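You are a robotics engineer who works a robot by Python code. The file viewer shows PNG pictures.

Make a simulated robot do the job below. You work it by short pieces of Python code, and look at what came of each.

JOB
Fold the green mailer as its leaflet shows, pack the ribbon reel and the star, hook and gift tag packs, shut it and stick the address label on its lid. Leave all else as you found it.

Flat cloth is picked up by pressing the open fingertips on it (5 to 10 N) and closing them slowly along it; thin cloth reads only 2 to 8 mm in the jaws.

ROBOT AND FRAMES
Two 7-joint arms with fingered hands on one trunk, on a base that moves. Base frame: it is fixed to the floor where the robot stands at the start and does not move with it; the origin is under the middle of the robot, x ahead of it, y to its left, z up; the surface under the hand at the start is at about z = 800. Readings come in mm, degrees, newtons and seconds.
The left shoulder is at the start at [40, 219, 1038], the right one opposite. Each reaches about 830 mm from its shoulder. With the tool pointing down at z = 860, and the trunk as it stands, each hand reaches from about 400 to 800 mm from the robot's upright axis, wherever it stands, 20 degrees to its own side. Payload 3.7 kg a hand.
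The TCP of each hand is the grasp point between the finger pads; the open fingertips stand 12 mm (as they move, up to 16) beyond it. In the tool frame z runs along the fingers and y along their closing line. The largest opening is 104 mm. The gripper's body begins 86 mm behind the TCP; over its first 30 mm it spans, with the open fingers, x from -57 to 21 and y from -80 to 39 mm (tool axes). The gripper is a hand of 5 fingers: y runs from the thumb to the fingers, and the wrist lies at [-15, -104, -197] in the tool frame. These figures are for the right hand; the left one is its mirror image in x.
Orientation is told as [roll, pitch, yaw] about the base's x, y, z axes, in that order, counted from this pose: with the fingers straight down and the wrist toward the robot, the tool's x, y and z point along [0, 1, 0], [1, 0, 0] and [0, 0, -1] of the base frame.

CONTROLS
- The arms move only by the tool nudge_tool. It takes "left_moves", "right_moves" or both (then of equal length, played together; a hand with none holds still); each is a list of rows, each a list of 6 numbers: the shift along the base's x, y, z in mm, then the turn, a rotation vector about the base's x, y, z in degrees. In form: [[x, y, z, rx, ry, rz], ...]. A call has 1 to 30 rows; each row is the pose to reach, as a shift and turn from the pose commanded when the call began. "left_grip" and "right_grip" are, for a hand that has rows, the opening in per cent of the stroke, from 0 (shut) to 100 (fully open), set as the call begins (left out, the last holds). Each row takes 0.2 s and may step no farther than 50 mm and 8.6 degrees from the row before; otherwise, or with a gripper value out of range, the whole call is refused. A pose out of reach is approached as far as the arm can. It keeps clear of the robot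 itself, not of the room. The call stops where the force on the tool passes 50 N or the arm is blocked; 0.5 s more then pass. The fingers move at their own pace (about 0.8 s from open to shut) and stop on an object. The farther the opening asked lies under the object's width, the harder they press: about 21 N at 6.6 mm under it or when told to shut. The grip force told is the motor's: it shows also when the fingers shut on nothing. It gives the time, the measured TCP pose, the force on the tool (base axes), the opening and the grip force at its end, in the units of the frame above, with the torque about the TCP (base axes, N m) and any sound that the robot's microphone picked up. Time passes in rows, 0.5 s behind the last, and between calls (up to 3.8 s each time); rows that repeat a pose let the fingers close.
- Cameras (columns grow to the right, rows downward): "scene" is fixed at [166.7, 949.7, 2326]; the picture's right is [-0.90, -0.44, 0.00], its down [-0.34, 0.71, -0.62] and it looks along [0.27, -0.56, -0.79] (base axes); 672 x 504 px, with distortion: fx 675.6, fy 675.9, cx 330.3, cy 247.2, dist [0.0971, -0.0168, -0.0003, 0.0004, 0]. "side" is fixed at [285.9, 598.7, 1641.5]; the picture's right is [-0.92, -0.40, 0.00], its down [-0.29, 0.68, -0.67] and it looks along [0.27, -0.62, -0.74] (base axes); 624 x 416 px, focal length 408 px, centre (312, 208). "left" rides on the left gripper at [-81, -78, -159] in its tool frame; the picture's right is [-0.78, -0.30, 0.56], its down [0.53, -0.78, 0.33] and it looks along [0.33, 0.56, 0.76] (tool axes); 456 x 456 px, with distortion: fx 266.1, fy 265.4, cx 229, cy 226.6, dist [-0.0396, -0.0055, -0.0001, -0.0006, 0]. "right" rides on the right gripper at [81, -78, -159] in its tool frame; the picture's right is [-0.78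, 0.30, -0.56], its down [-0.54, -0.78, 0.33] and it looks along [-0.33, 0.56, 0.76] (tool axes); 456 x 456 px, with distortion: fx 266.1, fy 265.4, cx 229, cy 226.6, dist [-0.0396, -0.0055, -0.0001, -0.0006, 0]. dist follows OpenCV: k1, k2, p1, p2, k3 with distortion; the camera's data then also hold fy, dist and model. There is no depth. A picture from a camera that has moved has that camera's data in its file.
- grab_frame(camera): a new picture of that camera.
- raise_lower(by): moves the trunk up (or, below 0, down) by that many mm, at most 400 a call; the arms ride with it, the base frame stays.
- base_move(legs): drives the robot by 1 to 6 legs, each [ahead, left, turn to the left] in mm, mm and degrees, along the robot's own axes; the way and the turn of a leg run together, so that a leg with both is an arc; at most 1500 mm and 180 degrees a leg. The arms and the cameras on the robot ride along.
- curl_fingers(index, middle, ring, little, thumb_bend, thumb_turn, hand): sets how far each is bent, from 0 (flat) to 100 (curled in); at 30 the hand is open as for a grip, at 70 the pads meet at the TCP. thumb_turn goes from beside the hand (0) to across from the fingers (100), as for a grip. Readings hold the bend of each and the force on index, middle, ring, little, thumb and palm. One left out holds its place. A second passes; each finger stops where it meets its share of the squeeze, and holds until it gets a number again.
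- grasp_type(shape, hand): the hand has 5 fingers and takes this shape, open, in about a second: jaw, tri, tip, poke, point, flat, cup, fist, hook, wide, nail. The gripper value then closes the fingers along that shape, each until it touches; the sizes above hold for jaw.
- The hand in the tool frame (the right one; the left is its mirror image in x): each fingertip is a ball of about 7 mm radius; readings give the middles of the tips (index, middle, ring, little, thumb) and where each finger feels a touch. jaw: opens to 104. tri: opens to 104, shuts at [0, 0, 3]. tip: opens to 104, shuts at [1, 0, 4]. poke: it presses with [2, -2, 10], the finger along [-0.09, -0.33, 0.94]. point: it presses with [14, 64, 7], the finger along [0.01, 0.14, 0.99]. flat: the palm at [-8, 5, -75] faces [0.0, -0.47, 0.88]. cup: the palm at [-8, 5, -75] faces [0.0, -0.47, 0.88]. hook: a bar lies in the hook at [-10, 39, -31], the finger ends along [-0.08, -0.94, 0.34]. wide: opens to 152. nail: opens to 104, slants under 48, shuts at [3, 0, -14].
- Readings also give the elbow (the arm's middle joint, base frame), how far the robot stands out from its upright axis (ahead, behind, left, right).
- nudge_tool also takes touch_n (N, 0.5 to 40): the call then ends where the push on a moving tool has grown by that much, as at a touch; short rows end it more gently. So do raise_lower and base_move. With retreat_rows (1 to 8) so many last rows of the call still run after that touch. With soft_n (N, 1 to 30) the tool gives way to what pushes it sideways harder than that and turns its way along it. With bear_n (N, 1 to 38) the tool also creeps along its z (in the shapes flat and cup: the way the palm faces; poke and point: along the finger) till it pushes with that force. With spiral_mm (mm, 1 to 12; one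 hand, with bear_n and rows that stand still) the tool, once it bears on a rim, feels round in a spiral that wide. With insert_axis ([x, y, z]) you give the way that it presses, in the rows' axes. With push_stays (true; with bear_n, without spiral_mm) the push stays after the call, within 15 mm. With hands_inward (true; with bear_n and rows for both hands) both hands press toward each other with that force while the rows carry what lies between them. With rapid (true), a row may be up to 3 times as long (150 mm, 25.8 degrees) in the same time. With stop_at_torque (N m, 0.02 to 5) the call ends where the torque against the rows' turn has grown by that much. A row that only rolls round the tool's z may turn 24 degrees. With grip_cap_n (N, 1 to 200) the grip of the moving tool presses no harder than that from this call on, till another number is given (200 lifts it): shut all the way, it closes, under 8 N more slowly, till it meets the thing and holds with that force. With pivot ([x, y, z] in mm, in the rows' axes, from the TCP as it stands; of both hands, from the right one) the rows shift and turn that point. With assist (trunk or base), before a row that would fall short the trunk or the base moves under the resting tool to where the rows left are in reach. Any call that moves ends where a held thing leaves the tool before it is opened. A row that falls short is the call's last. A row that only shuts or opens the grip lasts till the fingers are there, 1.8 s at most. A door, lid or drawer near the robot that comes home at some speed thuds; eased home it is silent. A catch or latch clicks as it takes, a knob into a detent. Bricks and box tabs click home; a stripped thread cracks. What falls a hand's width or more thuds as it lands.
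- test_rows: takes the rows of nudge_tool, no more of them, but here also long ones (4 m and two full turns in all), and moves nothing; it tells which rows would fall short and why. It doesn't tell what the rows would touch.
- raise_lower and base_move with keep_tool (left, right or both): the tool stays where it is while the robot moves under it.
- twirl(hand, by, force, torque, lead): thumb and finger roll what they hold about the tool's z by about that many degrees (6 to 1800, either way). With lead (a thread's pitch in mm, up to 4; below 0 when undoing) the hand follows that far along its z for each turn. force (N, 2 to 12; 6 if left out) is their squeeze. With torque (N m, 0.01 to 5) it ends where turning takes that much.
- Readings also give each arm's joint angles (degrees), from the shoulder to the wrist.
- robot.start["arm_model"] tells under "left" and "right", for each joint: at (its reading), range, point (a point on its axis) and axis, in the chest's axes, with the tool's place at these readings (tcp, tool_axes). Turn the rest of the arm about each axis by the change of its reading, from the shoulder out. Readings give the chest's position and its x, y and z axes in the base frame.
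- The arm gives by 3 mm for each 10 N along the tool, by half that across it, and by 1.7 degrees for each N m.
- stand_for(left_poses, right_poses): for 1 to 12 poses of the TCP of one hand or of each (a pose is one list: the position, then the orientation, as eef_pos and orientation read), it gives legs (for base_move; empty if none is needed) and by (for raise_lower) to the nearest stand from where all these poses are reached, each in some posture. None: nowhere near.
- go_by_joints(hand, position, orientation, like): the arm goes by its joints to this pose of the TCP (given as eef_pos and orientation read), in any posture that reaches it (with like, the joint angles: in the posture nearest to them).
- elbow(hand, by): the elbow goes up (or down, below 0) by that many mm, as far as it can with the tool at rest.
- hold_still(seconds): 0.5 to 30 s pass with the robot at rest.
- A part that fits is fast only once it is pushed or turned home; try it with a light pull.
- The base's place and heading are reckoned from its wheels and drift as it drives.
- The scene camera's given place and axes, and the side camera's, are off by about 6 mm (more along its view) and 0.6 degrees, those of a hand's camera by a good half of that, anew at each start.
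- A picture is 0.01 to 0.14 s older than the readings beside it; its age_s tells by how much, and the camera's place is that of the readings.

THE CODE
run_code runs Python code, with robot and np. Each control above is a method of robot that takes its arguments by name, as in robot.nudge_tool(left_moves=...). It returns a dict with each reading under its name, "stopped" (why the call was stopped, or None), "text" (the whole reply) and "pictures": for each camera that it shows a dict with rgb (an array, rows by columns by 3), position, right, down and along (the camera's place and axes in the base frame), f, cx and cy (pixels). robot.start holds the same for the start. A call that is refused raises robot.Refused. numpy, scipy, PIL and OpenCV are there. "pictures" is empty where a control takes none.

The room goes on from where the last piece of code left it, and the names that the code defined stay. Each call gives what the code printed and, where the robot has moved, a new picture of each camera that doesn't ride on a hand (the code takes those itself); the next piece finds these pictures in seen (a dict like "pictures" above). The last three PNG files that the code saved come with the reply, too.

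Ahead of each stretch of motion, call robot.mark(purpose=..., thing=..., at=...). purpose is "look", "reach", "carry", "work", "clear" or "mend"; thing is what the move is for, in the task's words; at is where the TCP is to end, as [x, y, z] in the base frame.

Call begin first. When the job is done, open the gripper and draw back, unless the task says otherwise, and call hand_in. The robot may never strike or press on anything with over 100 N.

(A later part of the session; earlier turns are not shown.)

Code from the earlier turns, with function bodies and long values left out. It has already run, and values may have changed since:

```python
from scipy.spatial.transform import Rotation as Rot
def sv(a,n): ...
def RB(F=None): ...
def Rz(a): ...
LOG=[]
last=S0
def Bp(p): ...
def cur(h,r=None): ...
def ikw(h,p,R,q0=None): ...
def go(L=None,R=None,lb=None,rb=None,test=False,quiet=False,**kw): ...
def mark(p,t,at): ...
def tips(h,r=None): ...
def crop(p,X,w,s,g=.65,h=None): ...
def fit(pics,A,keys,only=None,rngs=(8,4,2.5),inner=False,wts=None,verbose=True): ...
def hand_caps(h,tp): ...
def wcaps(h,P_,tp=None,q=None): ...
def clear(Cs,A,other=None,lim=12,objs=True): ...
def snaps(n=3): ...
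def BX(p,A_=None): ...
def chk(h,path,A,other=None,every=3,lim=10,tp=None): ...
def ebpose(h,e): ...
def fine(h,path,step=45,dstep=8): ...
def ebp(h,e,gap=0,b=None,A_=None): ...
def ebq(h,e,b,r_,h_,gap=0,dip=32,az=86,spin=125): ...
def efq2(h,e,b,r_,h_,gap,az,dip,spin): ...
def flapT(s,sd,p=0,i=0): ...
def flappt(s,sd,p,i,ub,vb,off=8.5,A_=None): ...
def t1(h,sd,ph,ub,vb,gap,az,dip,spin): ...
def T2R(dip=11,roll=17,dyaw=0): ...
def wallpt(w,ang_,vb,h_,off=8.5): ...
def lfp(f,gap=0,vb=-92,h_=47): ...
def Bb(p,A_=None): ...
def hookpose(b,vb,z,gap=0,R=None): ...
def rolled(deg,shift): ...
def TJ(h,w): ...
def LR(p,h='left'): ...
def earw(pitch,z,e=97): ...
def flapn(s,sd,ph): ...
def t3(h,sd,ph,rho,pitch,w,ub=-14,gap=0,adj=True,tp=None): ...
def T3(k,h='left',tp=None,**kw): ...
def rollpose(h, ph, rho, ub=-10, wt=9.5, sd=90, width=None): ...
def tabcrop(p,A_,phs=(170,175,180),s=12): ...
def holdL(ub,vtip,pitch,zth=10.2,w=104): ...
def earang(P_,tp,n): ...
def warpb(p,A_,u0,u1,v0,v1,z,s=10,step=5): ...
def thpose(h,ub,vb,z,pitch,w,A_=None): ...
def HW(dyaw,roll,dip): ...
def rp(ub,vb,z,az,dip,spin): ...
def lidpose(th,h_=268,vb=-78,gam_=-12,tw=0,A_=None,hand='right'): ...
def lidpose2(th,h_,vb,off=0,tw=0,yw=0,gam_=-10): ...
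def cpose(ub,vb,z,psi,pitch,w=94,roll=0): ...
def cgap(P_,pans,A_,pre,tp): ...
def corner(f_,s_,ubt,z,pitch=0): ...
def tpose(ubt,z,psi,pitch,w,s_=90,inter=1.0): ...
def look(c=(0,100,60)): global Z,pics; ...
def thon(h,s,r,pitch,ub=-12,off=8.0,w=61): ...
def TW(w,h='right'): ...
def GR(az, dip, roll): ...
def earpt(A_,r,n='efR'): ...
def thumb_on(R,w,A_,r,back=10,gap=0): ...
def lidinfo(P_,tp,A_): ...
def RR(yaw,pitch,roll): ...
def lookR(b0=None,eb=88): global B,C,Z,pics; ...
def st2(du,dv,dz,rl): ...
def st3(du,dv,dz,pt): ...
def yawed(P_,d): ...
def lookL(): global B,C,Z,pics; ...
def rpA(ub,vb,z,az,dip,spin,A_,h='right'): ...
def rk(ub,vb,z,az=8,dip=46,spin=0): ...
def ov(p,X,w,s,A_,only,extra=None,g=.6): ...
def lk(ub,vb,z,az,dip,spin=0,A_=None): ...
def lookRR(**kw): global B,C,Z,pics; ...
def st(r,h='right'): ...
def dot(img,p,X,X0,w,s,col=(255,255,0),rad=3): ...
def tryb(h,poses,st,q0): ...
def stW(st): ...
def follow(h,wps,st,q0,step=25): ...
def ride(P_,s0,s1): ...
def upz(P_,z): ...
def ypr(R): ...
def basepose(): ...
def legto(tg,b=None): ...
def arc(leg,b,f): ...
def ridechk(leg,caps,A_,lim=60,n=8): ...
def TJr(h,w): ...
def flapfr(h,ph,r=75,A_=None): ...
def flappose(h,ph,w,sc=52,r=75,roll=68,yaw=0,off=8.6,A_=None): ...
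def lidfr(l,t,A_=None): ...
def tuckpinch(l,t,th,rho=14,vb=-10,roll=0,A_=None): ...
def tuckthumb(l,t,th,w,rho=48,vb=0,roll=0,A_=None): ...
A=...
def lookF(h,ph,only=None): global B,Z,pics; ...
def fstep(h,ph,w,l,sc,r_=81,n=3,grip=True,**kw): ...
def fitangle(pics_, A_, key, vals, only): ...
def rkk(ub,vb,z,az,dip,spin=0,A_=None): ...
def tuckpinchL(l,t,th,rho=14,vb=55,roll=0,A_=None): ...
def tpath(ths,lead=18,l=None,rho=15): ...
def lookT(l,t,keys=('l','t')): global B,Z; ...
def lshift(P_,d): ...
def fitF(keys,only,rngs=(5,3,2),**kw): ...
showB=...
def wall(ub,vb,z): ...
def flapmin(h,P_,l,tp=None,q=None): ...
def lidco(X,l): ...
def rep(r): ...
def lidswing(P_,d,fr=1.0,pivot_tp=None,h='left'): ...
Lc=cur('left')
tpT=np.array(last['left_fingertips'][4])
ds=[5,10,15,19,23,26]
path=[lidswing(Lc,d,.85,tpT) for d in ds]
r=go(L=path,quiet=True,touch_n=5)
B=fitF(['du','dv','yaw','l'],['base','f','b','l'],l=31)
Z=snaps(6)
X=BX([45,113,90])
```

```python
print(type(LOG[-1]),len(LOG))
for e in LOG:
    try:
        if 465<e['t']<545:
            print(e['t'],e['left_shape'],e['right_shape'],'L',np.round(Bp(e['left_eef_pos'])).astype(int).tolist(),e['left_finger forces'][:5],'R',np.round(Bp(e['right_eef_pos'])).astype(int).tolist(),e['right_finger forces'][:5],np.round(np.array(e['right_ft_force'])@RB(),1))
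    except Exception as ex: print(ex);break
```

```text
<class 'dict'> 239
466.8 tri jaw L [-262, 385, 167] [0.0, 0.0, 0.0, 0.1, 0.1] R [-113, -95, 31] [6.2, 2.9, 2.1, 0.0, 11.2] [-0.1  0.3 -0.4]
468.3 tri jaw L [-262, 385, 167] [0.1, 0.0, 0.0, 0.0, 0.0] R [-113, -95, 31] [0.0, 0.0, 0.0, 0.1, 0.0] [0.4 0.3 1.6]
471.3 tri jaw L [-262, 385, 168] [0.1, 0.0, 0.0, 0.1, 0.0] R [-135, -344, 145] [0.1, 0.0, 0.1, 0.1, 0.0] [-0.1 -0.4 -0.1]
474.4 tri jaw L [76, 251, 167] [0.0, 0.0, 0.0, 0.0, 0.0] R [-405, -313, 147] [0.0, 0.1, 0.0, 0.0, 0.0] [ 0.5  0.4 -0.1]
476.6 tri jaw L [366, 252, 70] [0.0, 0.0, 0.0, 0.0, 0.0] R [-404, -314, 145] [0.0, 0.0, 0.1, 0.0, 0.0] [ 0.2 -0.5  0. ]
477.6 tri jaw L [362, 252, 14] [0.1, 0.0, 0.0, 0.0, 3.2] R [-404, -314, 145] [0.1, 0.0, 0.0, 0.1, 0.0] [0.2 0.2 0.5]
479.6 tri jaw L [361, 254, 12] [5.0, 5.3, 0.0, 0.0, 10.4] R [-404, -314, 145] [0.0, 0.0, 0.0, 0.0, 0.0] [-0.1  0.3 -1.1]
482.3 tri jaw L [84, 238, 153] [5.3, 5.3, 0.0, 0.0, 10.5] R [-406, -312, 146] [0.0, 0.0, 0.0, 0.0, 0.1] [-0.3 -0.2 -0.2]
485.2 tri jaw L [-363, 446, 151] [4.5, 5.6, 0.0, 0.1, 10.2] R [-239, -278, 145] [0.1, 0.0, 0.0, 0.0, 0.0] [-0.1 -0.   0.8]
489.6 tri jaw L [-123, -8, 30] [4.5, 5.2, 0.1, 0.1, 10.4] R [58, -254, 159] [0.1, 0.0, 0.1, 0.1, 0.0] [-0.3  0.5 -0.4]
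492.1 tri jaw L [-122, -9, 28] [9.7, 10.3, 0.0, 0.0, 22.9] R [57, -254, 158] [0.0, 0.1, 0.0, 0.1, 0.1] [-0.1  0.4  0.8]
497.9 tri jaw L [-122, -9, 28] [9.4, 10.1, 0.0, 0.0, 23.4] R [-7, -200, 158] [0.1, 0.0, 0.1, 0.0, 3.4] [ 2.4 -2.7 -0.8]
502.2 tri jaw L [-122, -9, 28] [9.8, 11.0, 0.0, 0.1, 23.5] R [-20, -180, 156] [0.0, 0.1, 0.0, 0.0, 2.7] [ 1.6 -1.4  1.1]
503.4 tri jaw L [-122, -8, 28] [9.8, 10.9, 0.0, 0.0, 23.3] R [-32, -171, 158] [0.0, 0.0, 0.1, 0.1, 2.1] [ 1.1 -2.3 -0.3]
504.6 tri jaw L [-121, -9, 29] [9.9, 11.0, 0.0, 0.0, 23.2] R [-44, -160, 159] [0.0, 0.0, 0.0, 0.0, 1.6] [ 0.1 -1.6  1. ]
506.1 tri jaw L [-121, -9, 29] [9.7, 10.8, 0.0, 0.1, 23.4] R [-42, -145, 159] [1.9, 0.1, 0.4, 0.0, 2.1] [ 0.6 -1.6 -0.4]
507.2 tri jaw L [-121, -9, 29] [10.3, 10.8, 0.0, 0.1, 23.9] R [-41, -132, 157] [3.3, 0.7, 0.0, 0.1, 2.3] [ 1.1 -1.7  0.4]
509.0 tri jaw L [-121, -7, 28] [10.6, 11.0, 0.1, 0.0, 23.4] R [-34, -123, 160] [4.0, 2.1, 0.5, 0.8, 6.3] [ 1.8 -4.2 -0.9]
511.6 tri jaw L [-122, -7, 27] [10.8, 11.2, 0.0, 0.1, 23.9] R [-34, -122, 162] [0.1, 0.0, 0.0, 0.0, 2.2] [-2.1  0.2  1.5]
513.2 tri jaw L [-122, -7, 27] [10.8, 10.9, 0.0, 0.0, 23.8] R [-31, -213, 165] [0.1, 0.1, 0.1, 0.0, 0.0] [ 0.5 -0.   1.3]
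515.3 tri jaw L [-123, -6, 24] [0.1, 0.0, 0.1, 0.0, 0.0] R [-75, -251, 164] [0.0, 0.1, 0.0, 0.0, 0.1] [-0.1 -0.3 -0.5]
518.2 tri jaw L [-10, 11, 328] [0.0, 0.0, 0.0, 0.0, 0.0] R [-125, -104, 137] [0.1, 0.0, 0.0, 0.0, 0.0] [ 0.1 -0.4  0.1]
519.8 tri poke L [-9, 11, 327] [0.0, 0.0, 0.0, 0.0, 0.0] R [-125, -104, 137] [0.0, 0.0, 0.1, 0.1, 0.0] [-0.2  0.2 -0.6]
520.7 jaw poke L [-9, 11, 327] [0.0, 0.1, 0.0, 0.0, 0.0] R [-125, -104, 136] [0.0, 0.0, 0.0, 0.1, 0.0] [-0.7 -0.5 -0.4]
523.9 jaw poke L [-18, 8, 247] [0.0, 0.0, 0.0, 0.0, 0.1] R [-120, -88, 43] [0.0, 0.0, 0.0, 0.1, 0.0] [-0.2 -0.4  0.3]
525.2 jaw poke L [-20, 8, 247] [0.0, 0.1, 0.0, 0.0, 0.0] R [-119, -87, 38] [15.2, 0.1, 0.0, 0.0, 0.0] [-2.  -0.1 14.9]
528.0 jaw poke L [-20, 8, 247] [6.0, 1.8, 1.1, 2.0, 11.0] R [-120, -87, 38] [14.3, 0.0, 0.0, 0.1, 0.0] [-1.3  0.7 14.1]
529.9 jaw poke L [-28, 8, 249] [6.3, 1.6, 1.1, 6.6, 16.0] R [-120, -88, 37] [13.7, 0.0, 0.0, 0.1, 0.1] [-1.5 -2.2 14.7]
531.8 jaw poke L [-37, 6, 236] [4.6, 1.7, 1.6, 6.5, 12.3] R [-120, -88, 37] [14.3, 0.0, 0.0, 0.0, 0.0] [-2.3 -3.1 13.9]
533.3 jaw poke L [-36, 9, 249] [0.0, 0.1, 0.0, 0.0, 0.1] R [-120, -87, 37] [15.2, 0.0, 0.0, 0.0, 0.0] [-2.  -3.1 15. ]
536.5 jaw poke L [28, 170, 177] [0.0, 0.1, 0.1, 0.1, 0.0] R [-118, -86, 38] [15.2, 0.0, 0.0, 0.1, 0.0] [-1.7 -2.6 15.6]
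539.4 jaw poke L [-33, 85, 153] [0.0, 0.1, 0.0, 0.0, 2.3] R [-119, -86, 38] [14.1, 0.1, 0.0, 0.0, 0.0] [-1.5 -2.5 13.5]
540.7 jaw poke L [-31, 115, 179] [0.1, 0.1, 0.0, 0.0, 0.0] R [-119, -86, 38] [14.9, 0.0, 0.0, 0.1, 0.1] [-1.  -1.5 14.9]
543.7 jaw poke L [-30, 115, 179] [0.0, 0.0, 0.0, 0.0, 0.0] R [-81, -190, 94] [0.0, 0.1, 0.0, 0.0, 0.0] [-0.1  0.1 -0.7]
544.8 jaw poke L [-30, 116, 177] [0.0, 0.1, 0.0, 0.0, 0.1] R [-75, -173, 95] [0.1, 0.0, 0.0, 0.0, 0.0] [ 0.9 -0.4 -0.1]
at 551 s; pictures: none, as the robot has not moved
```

```python
Lc=cur('left'); tpT=np.array(last['left_fingertips'][1]); Rc_=cur('right')
H,K,ev,el,nl,et,nt=lidfr(A['l'],A['t'])
def lidswing2(P_,d,dr,dv,fr,tp):
    H,K,ev,el,nl,et,nt=lidfr(A['l'],A['t'])
    return lidswing((P_[0]+dr*el+dv*ev,P_[1]),d,fr,tp)
steps=[(0.5,-1.5,-1),(3,-3.5,-2),(6,-5,-2.5),(9,-6,-3),(12,-7,-3),(15,-7,-3)]
path=[lidswing2(Lc,d,dr,dv,.6,tpT) for d,dr,dv in steps]
chk('left',path,lambda i:{**A,'l':A['l']+steps[i][0],'dL':97},every=2,lim=10)
Rp=[(Rc_[0]+[0,0,-4],Rc_[1])]*len(path)
r=go(L=path,R=Rp,quiet=True)
rep(r)
Z=snaps(3)
B=fitF(['du','dv','yaw','l'],['base','f','b','l'],l=33)
showB({**B,'dR':90})
```

```text
l 0 [-115.   57.  154.] e0 m38 [22, 46, -15, 106, 98, -35, 16] {'m3-l': -1.6, 'i3-l': -1.5, 'r3-l': -1.0, 'r3-dL': -1.0, 'm3-dL': -0.7, 't3-dL': 1.3, 'i3-dL': 3.0}
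l 2 [-120.   55.  147.] e0 m37 [17, 31, -1, 107, 89, -48, 12] {'r3-l': -2.6, 'r3-dL': -2.6, 'm3-l': -1.6, 'i3-l': -0.9, 't3-dL': -0.2, 'm3-dL': 0.1, 'i3-dL': 4.5}
l 4 [-126.   53.  140.] e0 m37 [15, 27, 3, 107, 88, -50, 5] {'r3-l': -3.3, 'r3-dL': -3.3, 'm3-l': -1.6, 't3-dL': -0.8, 'i3-l': -0.3, 'm3-dL': 0.4, 'i3-dL': 5.4}
l 5 [-129.   53.  137.] e0 m36 [14, 26, 4, 108, 89, -50, 2] {'r3-l': -3.5, 'r3-dL': -3.5, 'm3-l': -1.6, 't3-dL': -0.8, 'i3-l': 0.1, 'm3-dL': 0.4, 'i3-dL': 5.7}
553.0 None L [ 13.6 108.5 138.5] [4.2, 1.5, 0.0, 0.0, 1.4, 0.0] [3.2 3.6 4.9] | anchor [  27.4 -116.2   83.5] [-0.1 -1.  16.7] 24.6
fit {'du': (-128.6, 0.3), 'dv': (-56.6, 0.6), 'yaw': (13.6, 0.2), 'l': (20.9, 0.2)} n [93, 65] med 0.32
at 553 s; pictures: scene, side, a.png, b.png
```

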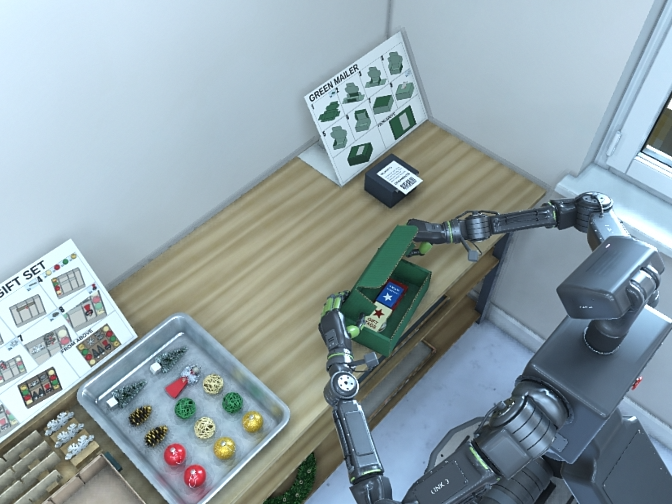

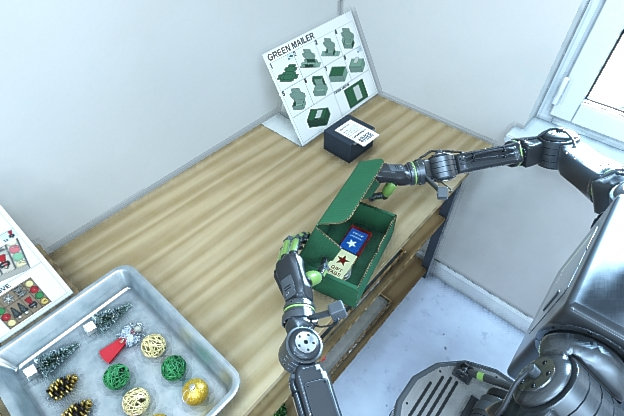

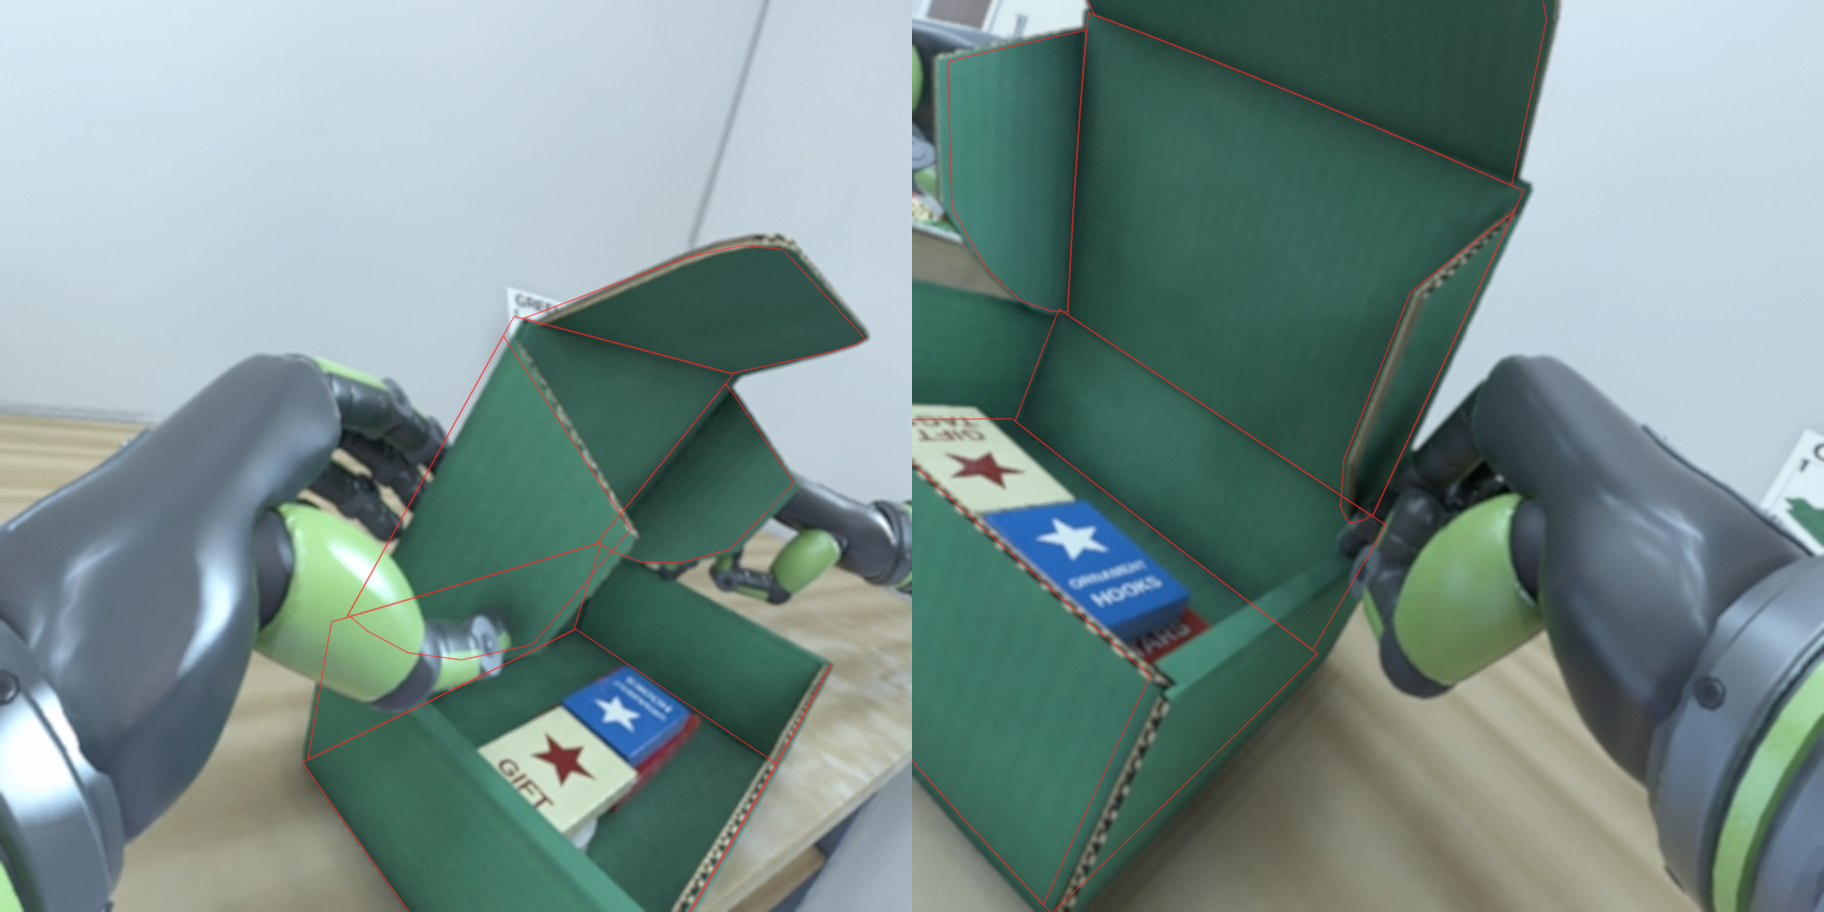

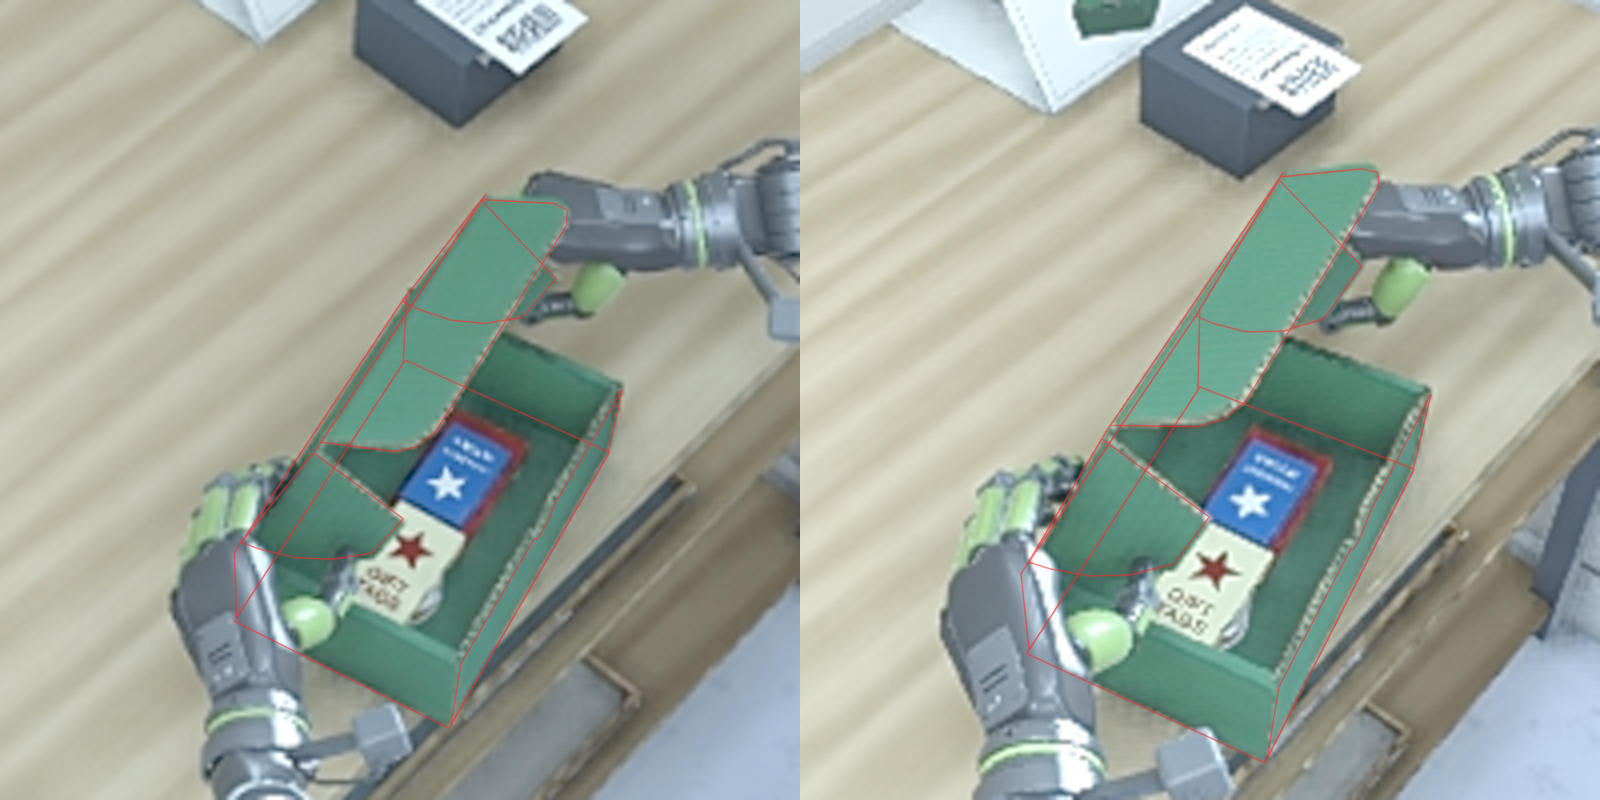

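```python
Z=snaps(6)
Bl=fit([Z['left'],Z['right']],B,['du','dv','yaw','l','b'],rngs=(5,3,2),only=['base','f','b','l'])
B2=fitF(['du','dv','yaw','l','b','tu','tv','dz'],['base','f','b','l'],**{k:B[k] for k in('yaw','l')}) if False else None
A.update({k:B[k] for k in('du','dv','yaw','l')})
B2=fitF(['du','dv','yaw','l','tu','tv','dz'],['base','f','b','l'])
print(last['right_touch'],last['right_fingertips'][0],last['right_ft_torque'],last['right_bend'],last['left_touch'])
print('anchor',Bb(tips('right')[0]).round(1),'left',lidco(np.array(tips('left')),A['l']).round(1).tolist())
X=BX([45,-113,90])
sv(np.hstack([crop(Z['left'],X,90,9,g=.5),crop(Z['right'],X,115,810/115,g=.45)]),'a.png')
X=BX([45,113,90])
sv(np.hstack([crop(Z['left'],X,162,5,g=.5),crop(Z['right'],X,90,9,g=.5)]),'b.png')
```

```text
fit {'du': (-133.5, 0.2), 'dv': (-63.4, 0.3), 'yaw': (13.4, 0.1), 'l': (20.1, 1.5), 'b': (88.8, 1.0)} n [35, 18] med 0.09
fit {'du': (-124.9, 1.4), 'dv': (-61.4, 2.8), 'yaw': (13.3, 0.3), 'l': (18.8, 0.7), 'tu': (-1.1, 1.2), 'tv': (-1.5, 0.7), 'dz': (-7.9, 4.3)} n [94, 64] med 0.05
[[2.3, -1.3, 4.8], None, None, None, None] [2.1, 1.1, 4.0] [0.04, -0.01, 0.01] [71.0, 93.0, 95.0, 96.0, 100.0, 100.0] [[-8.0, 32.3, 4.3], [8.7, 27.9, 4.9], None, None, [-4.2, -31.1, 12.0]]
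anchor [  28.6 -117.4   83.5] left [[85.1, 94.1, 5.9], [68.5, 100.5, 5.8], [54.4, 109.7, 5.8], [45.4, 125.5, 13.7], [65.9, 110.4, -53.5]]
at 553 s; pictures: a.png, b.png
```

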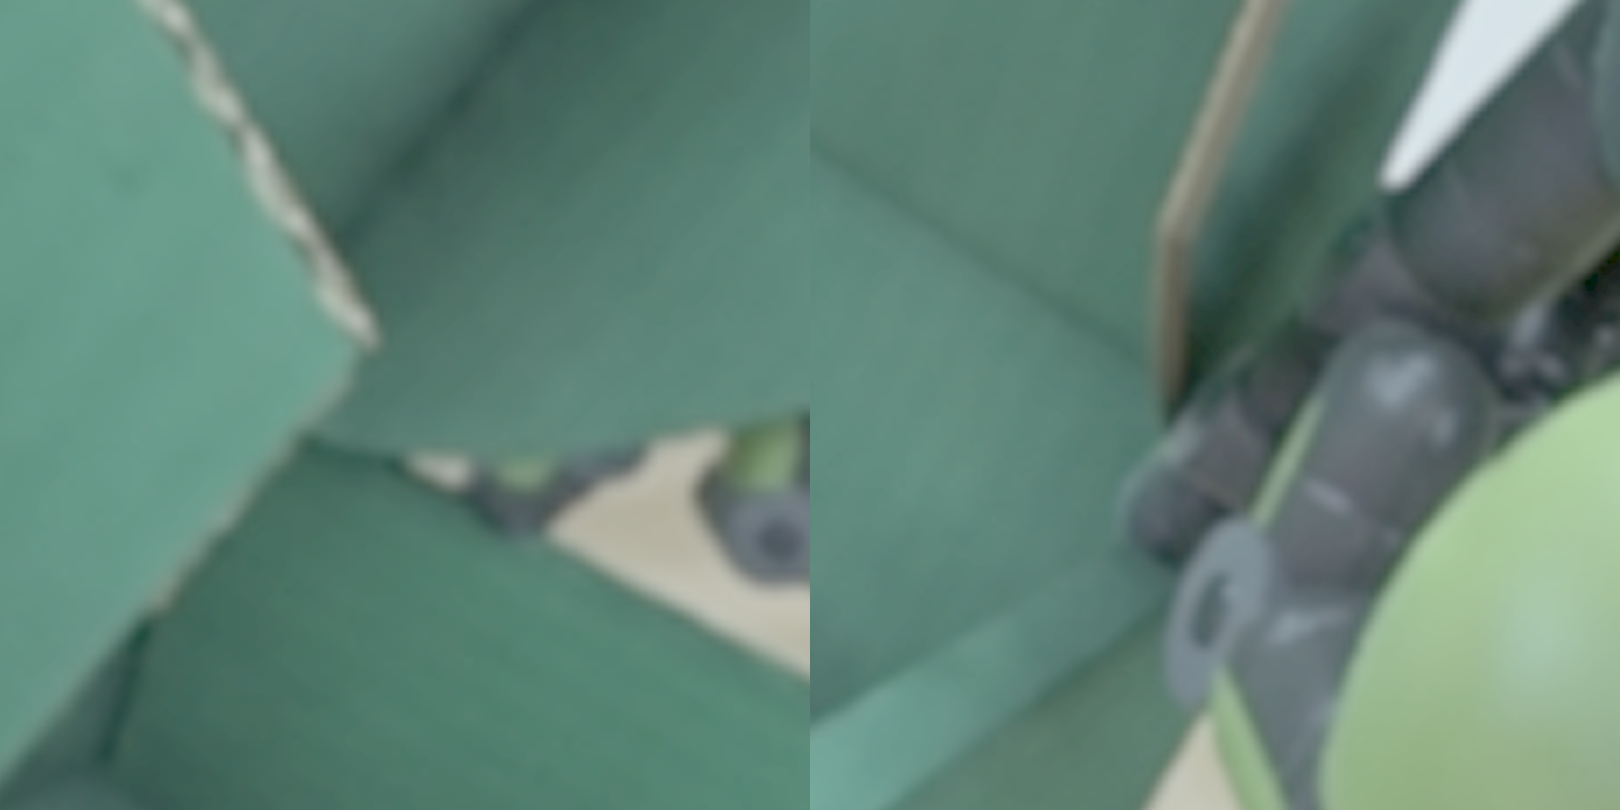

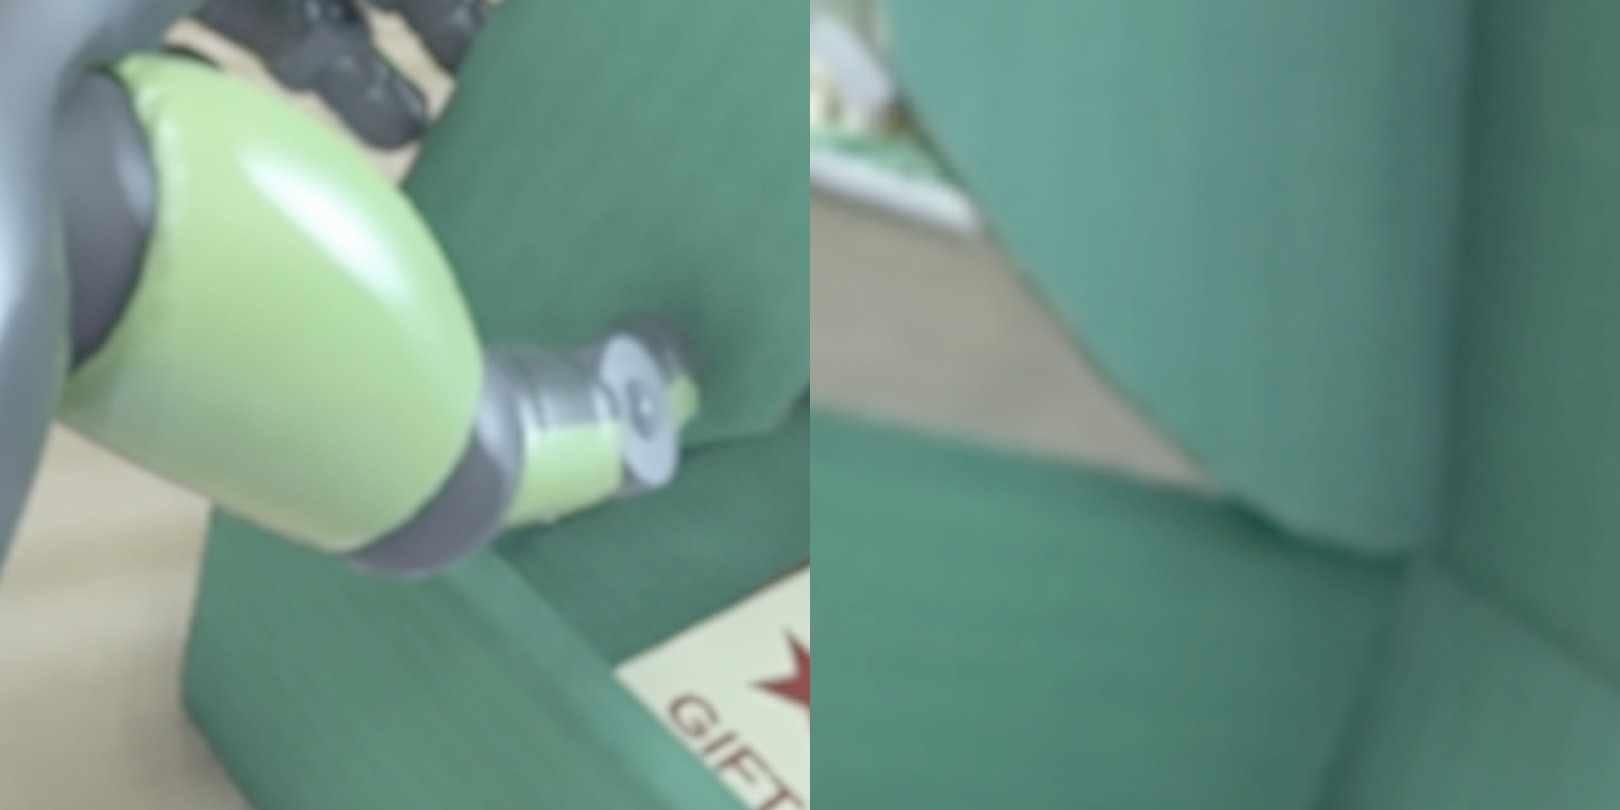

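```python
_hc=hand_caps
def hand_caps(h,tp):
    Cs=_hc(h,tp); tp=np.array(tp,float)
    if np.linalg.norm(tp[0]-[0,1,4])<6 and tp[1][2]<-35:
        a=Cs[0][1]; b=tp[0]
        Cs[0]=('i1',a,a+(b-a)*.5,9.5);Cs[1]=('i2',a+(b-a)*.5,a+(b-a)*.78,8.5);Cs[2]=('i3',a+(b-a)*.78,b,7.2)
    return Cs
A.update(du=-133.0,dv=-61.5,yaw=13.4,l=20.5)
Rc_=cur('right'); tp0=np.array(last['right_fingertips'][0]); t0=Bb(tips('right')[0]); print(t0.round(1))
f=Rz(-A['yaw'])@Rc_[1]@np.array([-.09,-.33,.94]); print('az,dip',np.degrees(np.arctan2(f[1],f[0])),np.degrees(np.arcsin(-f[2])))
def tiltR(P_,ax_b,d,piv):
    Rr=Rot.from_rotvec(Rz(A['yaw'])@np.array(ax_b,float)/np.linalg.norm(ax_b)*np.radians(d)).as_matrix()
    return (piv+Rr@(P_[0]-piv),Rr@P_[1])
piv=tips('right')[0]-[0,0,3.5]
for ax,d in (((1,0,0),0),((-1,0,0),12),((-1,0,0),15),((-1,.5,0),14),((-1,1,0),17),((-1,.5,.5),16)):
    P_=tiltR(Rc_,ax,d,piv); q,e,m,_=ikw('right',*P_)
    f=Rz(-A['yaw'])@P_[1]@np.array([-.09,-.33,.94])
    print(ax,d,'slope v,u',np.degrees(np.arctan2(f[1],-f[2])).round(1),np.degrees(np.arctan2(f[0],-f[2])).round(1),'e%.0f m%.0f'%(e,m),q.round().tolist())
    for l in (20,30,40,50,60,90):
        c=clear(wcaps('right',P_,q=q),{**A,'l':l,'dR':90,'t':43 if l<61 else 90},lim=6); print('    ',l,{k:v for k,v in c.items() if not k.endswith(('pR','iR','sR')) or not k.startswith('i3')})
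print(last['right_joint angles'])
```

```text
[  29.9 -115.8   83.5]
az,dip 42.340002125935506 65.4021432456452
(1, 0, 0) 0 slope v,u 17.2 18.7 e0 m41 [60.0, 51.0, -75.0, 103.0, 34.0, -6.0, 47.0]
     20 {'i3-dR': -0.4, 'i2-dR': 1.3, 'i3-ebR': 2.4, 't2-sR': 5.6}
     30 {'i3-dR': -2.6, 'i2-dR': 1.3, 'i3-ebR': 2.4, 't2-sR': 5.6}
     40 {'i3-dR': -2.6, 'i2-dR': 1.3, 'i3-ebR': 2.4, 't2-sR': 5.6}
     50 {'i3-dR': -2.6, 'i2-dR': 1.3, 'i3-ebR': 2.4, 't2-sR': 5.6}
     60 {'i3-dR': -2.6, 'i2-dR': 1.3, 'i3-ebR': 2.4, 'i2-l': 4.9}
     90 {'i3-l': -1.7, 'i3-dR': -1.7, 'i3-ebR': 2.4, 't2-sR': 5.6}
(-1, 0, 0) 12 slope v,u 5.2 18.0 e0 m37 [65.0, 50.0, -77.0, 107.0, 38.0, -17.0, 36.0]
     20 {'i2-dR': -3.2, 'palm-dR': -2.6, 'i3-dR': -2.5, 'i1-dR': -2.3}
     30 {'i3-dR': -3.3, 'i2-dR': -3.2, 'palm-dR': -2.6, 'i1-dR': -2.3}
     40 {'i3-dR': -3.3, 'i2-dR': -3.2, 'palm-dR': -2.6, 'i1-dR': -2.3, 'palm-l': 0.5}
     50 {'i3-dR': -3.3, 'i2-dR': -3.2, 'i1-dR': -2.3, 'i1-l': -1.0}
     60 {'i3-dR': -3.3, 'i2-dR': -3.2, 'i2-l': -1.9, 'i1-l': -1.1, 'i1-dR': -1.1}
     90 {'i3-l': -2.4, 'i3-dR': -2.4, 'i3-ebR': 2.7}
(-1, 0, 0) 15 slope v,u 2.2 18.0 e0 m37 [66.0, 50.0, -77.0, 107.0, 39.0, -20.0, 34.0]
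     20 {'palm-dR': -7.0, 'i1-dR': -4.7, 'i2-dR': -4.3, 'i3-dR': -3.2}
     30 {'palm-dR': -7.0, 'i1-dR': -4.7, 'i2-dR': -4.3, 'i3-dR': -3.5}
     40 {'palm-dR': -7.0, 'i1-dR': -4.7, 'i2-dR': -4.3, 'i3-dR': -3.5, 'palm-l': -2.8}
     50 {'i1-dR': -4.7, 'i2-dR': -4.3, 'i1-l': -4.1, 'i3-dR': -3.5, 'palm-l': -0.5}
     60 {'i2-dR': -4.3, 'i2-l': -3.7, 'i3-dR': -3.5, 'i1-l': -3.1, 'i1-dR': -3.1}
     90 {'i3-l': -2.5, 'i3-dR': -2.5, 'i3-ebR': 2.8}
(-1, 0.5, 0) 14 slope v,u 4.3 11.8 e0 m39 [70.0, 49.0, -80.0, 105.0, 51.0, -22.0, 31.0]
     20 {'palm-dR': -3.7, 'i2-dR': -3.4, 'i1-dR': -2.9, 'i3-dR': -2.8}
     30 {'palm-dR': -3.7, 'i2-dR': -3.4, 'i3-dR': -3.3, 'i1-dR': -2.9}
     40 {'palm-l': -3.7, 'palm-dR': -3.7, 'i2-dR': -3.4, 'i3-dR': -3.3, 'i1-dR': -2.9}
     50 {'i2-dR': -3.4, 'i3-dR': -3.3, 'i1-dR': -2.9, 'i1-l': -2.3, 'i2-l': -0.5}
     60 {'i2-dR': -3.4, 'i3-dR': -3.3, 'i2-l': -2.5, 'i1-l': 0.7}
     90 {'i3-l': -2.4, 'i3-dR': -2.4, 'i3-ebR': 2.6}
(-1, 1, 0) 17 slope v,u 4.6 6.2 e0 m41 [72.0, 48.0, -79.0, 103.0, 61.0, -27.0, 26.0]
     20 {'i2-dR': -3.3, 'palm-dR': -3.1, 'i3-dR': -2.8, 'i1-dR': -2.6}
     30 {'i2-dR': -3.3, 'i3-dR': -3.3, 'palm-dR': -3.1, 'i1-dR': -2.6}
     40 {'i2-dR': -3.3, 'i3-dR': -3.3, 'i1-dR': -2.6, 'i1-l': -0.7, 'palm-l': -0.6}
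     50 {'i2-dR': -3.3, 'i3-dR': -3.3, 'i1-dR': -2.6, 'i1-l': -2.5, 'i2-l': -1.5}
     60 {'i2-dR': -3.3, 'i3-dR': -3.3, 'i2-l': -2.6, 'i3-l': 1.4}
     90 {'i3-l': -2.4, 'i3-dR': -2.4, 'i3-ebR': 2.4}
(-1, 0.5, 0.5) 16 slope v,u 5.4 10.3 e0 m32 [97.0, 46.0, -115.0, 101.0, 57.0, -2.0, 38.0]
     20 {'i2-dR': -3.1, 'i3-dR': -2.7, 'i1-dR': -2.0, 'palm-dR': -1.8}
     30 {'i3-dR': -3.4, 'i2-dR': -3.1, 'i1-dR': -2.0, 'palm-dR': -1.8}
     40 {'i3-dR': -3.4, 'i2-dR': -3.1, 'i1-dR': -2.0, 'palm-l': -1.7, 'palm-dR': -1.7}
     50 {'i3-dR': -3.4, 'i2-dR': -3.1, 'i1-dR': -2.0, 'i1-l': -1.5, 'i2-l': -0.1}
     60 {'i3-dR': -3.4, 'i2-dR': -3.1, 'i2-l': -2.1, 'i1-l': 1.8}
     90 {'i3-l': -2.5, 'i3-dR': -2.5, 'i3-ebR': 2.6}
[60.5, 51.0, -75.5, 103.7, 30.1, -6.2, 50.8]
at 553 s; pictures: none, as the robot has not moved
```

```python
Lc=cur('left'); tpI=np.array(last['left_fingertips'][0]); Rc_=cur('right')
steps=[(-3.5,2,0),(-6.5,10,0.5),(-7,22,1),(-6,34,1),(-4,42,1)]
path=[lidswing2(Lc,d,dr,dv,1,tpI) for d,dr,dv in steps]
chk('left',path,lambda i:{**A,'l':A['l']+steps[i][0],'dL':98},every=2,lim=10)
piv=tips('right')[0]-[0,0,3.5]
Rp=[tiltR(Rc_,(-1,.7,0),d,piv) for d in (0,3,7,11,14)]
print(go(L=path,R=Rp,test=True))
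mark('mend','green mailer: free the right dust flap from the holding finger',path[-1][0])
r=go(L=path,R=Rp,quiet=True)
rep(r); print(r['right_touch'])
Z=snaps(3)
B=fitF(['du','dv','yaw','l'],['base','f','b','l'],l=17)
showB({**B,'dR':92})
```

```text
l 0 [-125.   53.  143.] e0 m36 [17, 41, -9, 108, 98, -36, 7] {'m3-l': -2.6, 'i3-l': -2.5, 'r3-l': -2.3, 'r3-dL': -2.3, 't3-dL': 0.9, 'm3-dL': 1.4, 'i3-dL': 4.7}
l 2 [-125.   54.  166.] e0 m35 [19, 33, -1, 109, 87, -49, 18] {'m3-l': -2.6, 'i3-l': -2.5, 'r3-l': -2.0, 'r3-dL': -2.0, 'm3-dL': 0.6, 't3-dL': 1.9, 'i3-dL': 4.1}
l 4 [-135.   51.  182.] e0 m32 [18, 32, 1, 112, 86, -50, 18] {'m3-l': -2.6, 'i3-l': -2.5, 'r3-l': -2.0, 'r3-dL': -2.0, 'm3-dL': 0.6, 't3-dL': 1.9, 'i3-dL': 4.1}
every row is in reach
left fingertips at the last pose, as now bent (base frame): [[509.0, 105.0, 1000.0], [513.0, 112.0, 984.0], [518.0, 120.0, 970.0], [529.0, 136.0, 964.0], [457.0, 127.0, 966.0]]
right fingertips at the last pose, as now bent (base frame): [[469.0, -106.0, 872.0], [450.0, -131.0, 913.0], [451.0, -149.0, 917.0], [452.0, -162.0, 921.0], [447.0, -116.0, 909.0]]
554.5 None L [ 22.9 111.4 180.7] [1.3, 0.1, 0.0, 0.0, 1.1, 0.0] [ 1.3  2.2 -0.2] | anchor [  30.1 -116.9   83.8] [-1.6 -0.2 16.7] 17.1
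[[1.4, -1.6, 6.8], None, None, None, None]
fit {'du': (-135.9, 0.4), 'dv': (-61.1, 0.8), 'yaw': (17.7, 0.2), 'l': (13.1, 0.2)} n [59, 65] med 0.23
at 554 s; pictures: scene, side, a.png, b.png
```

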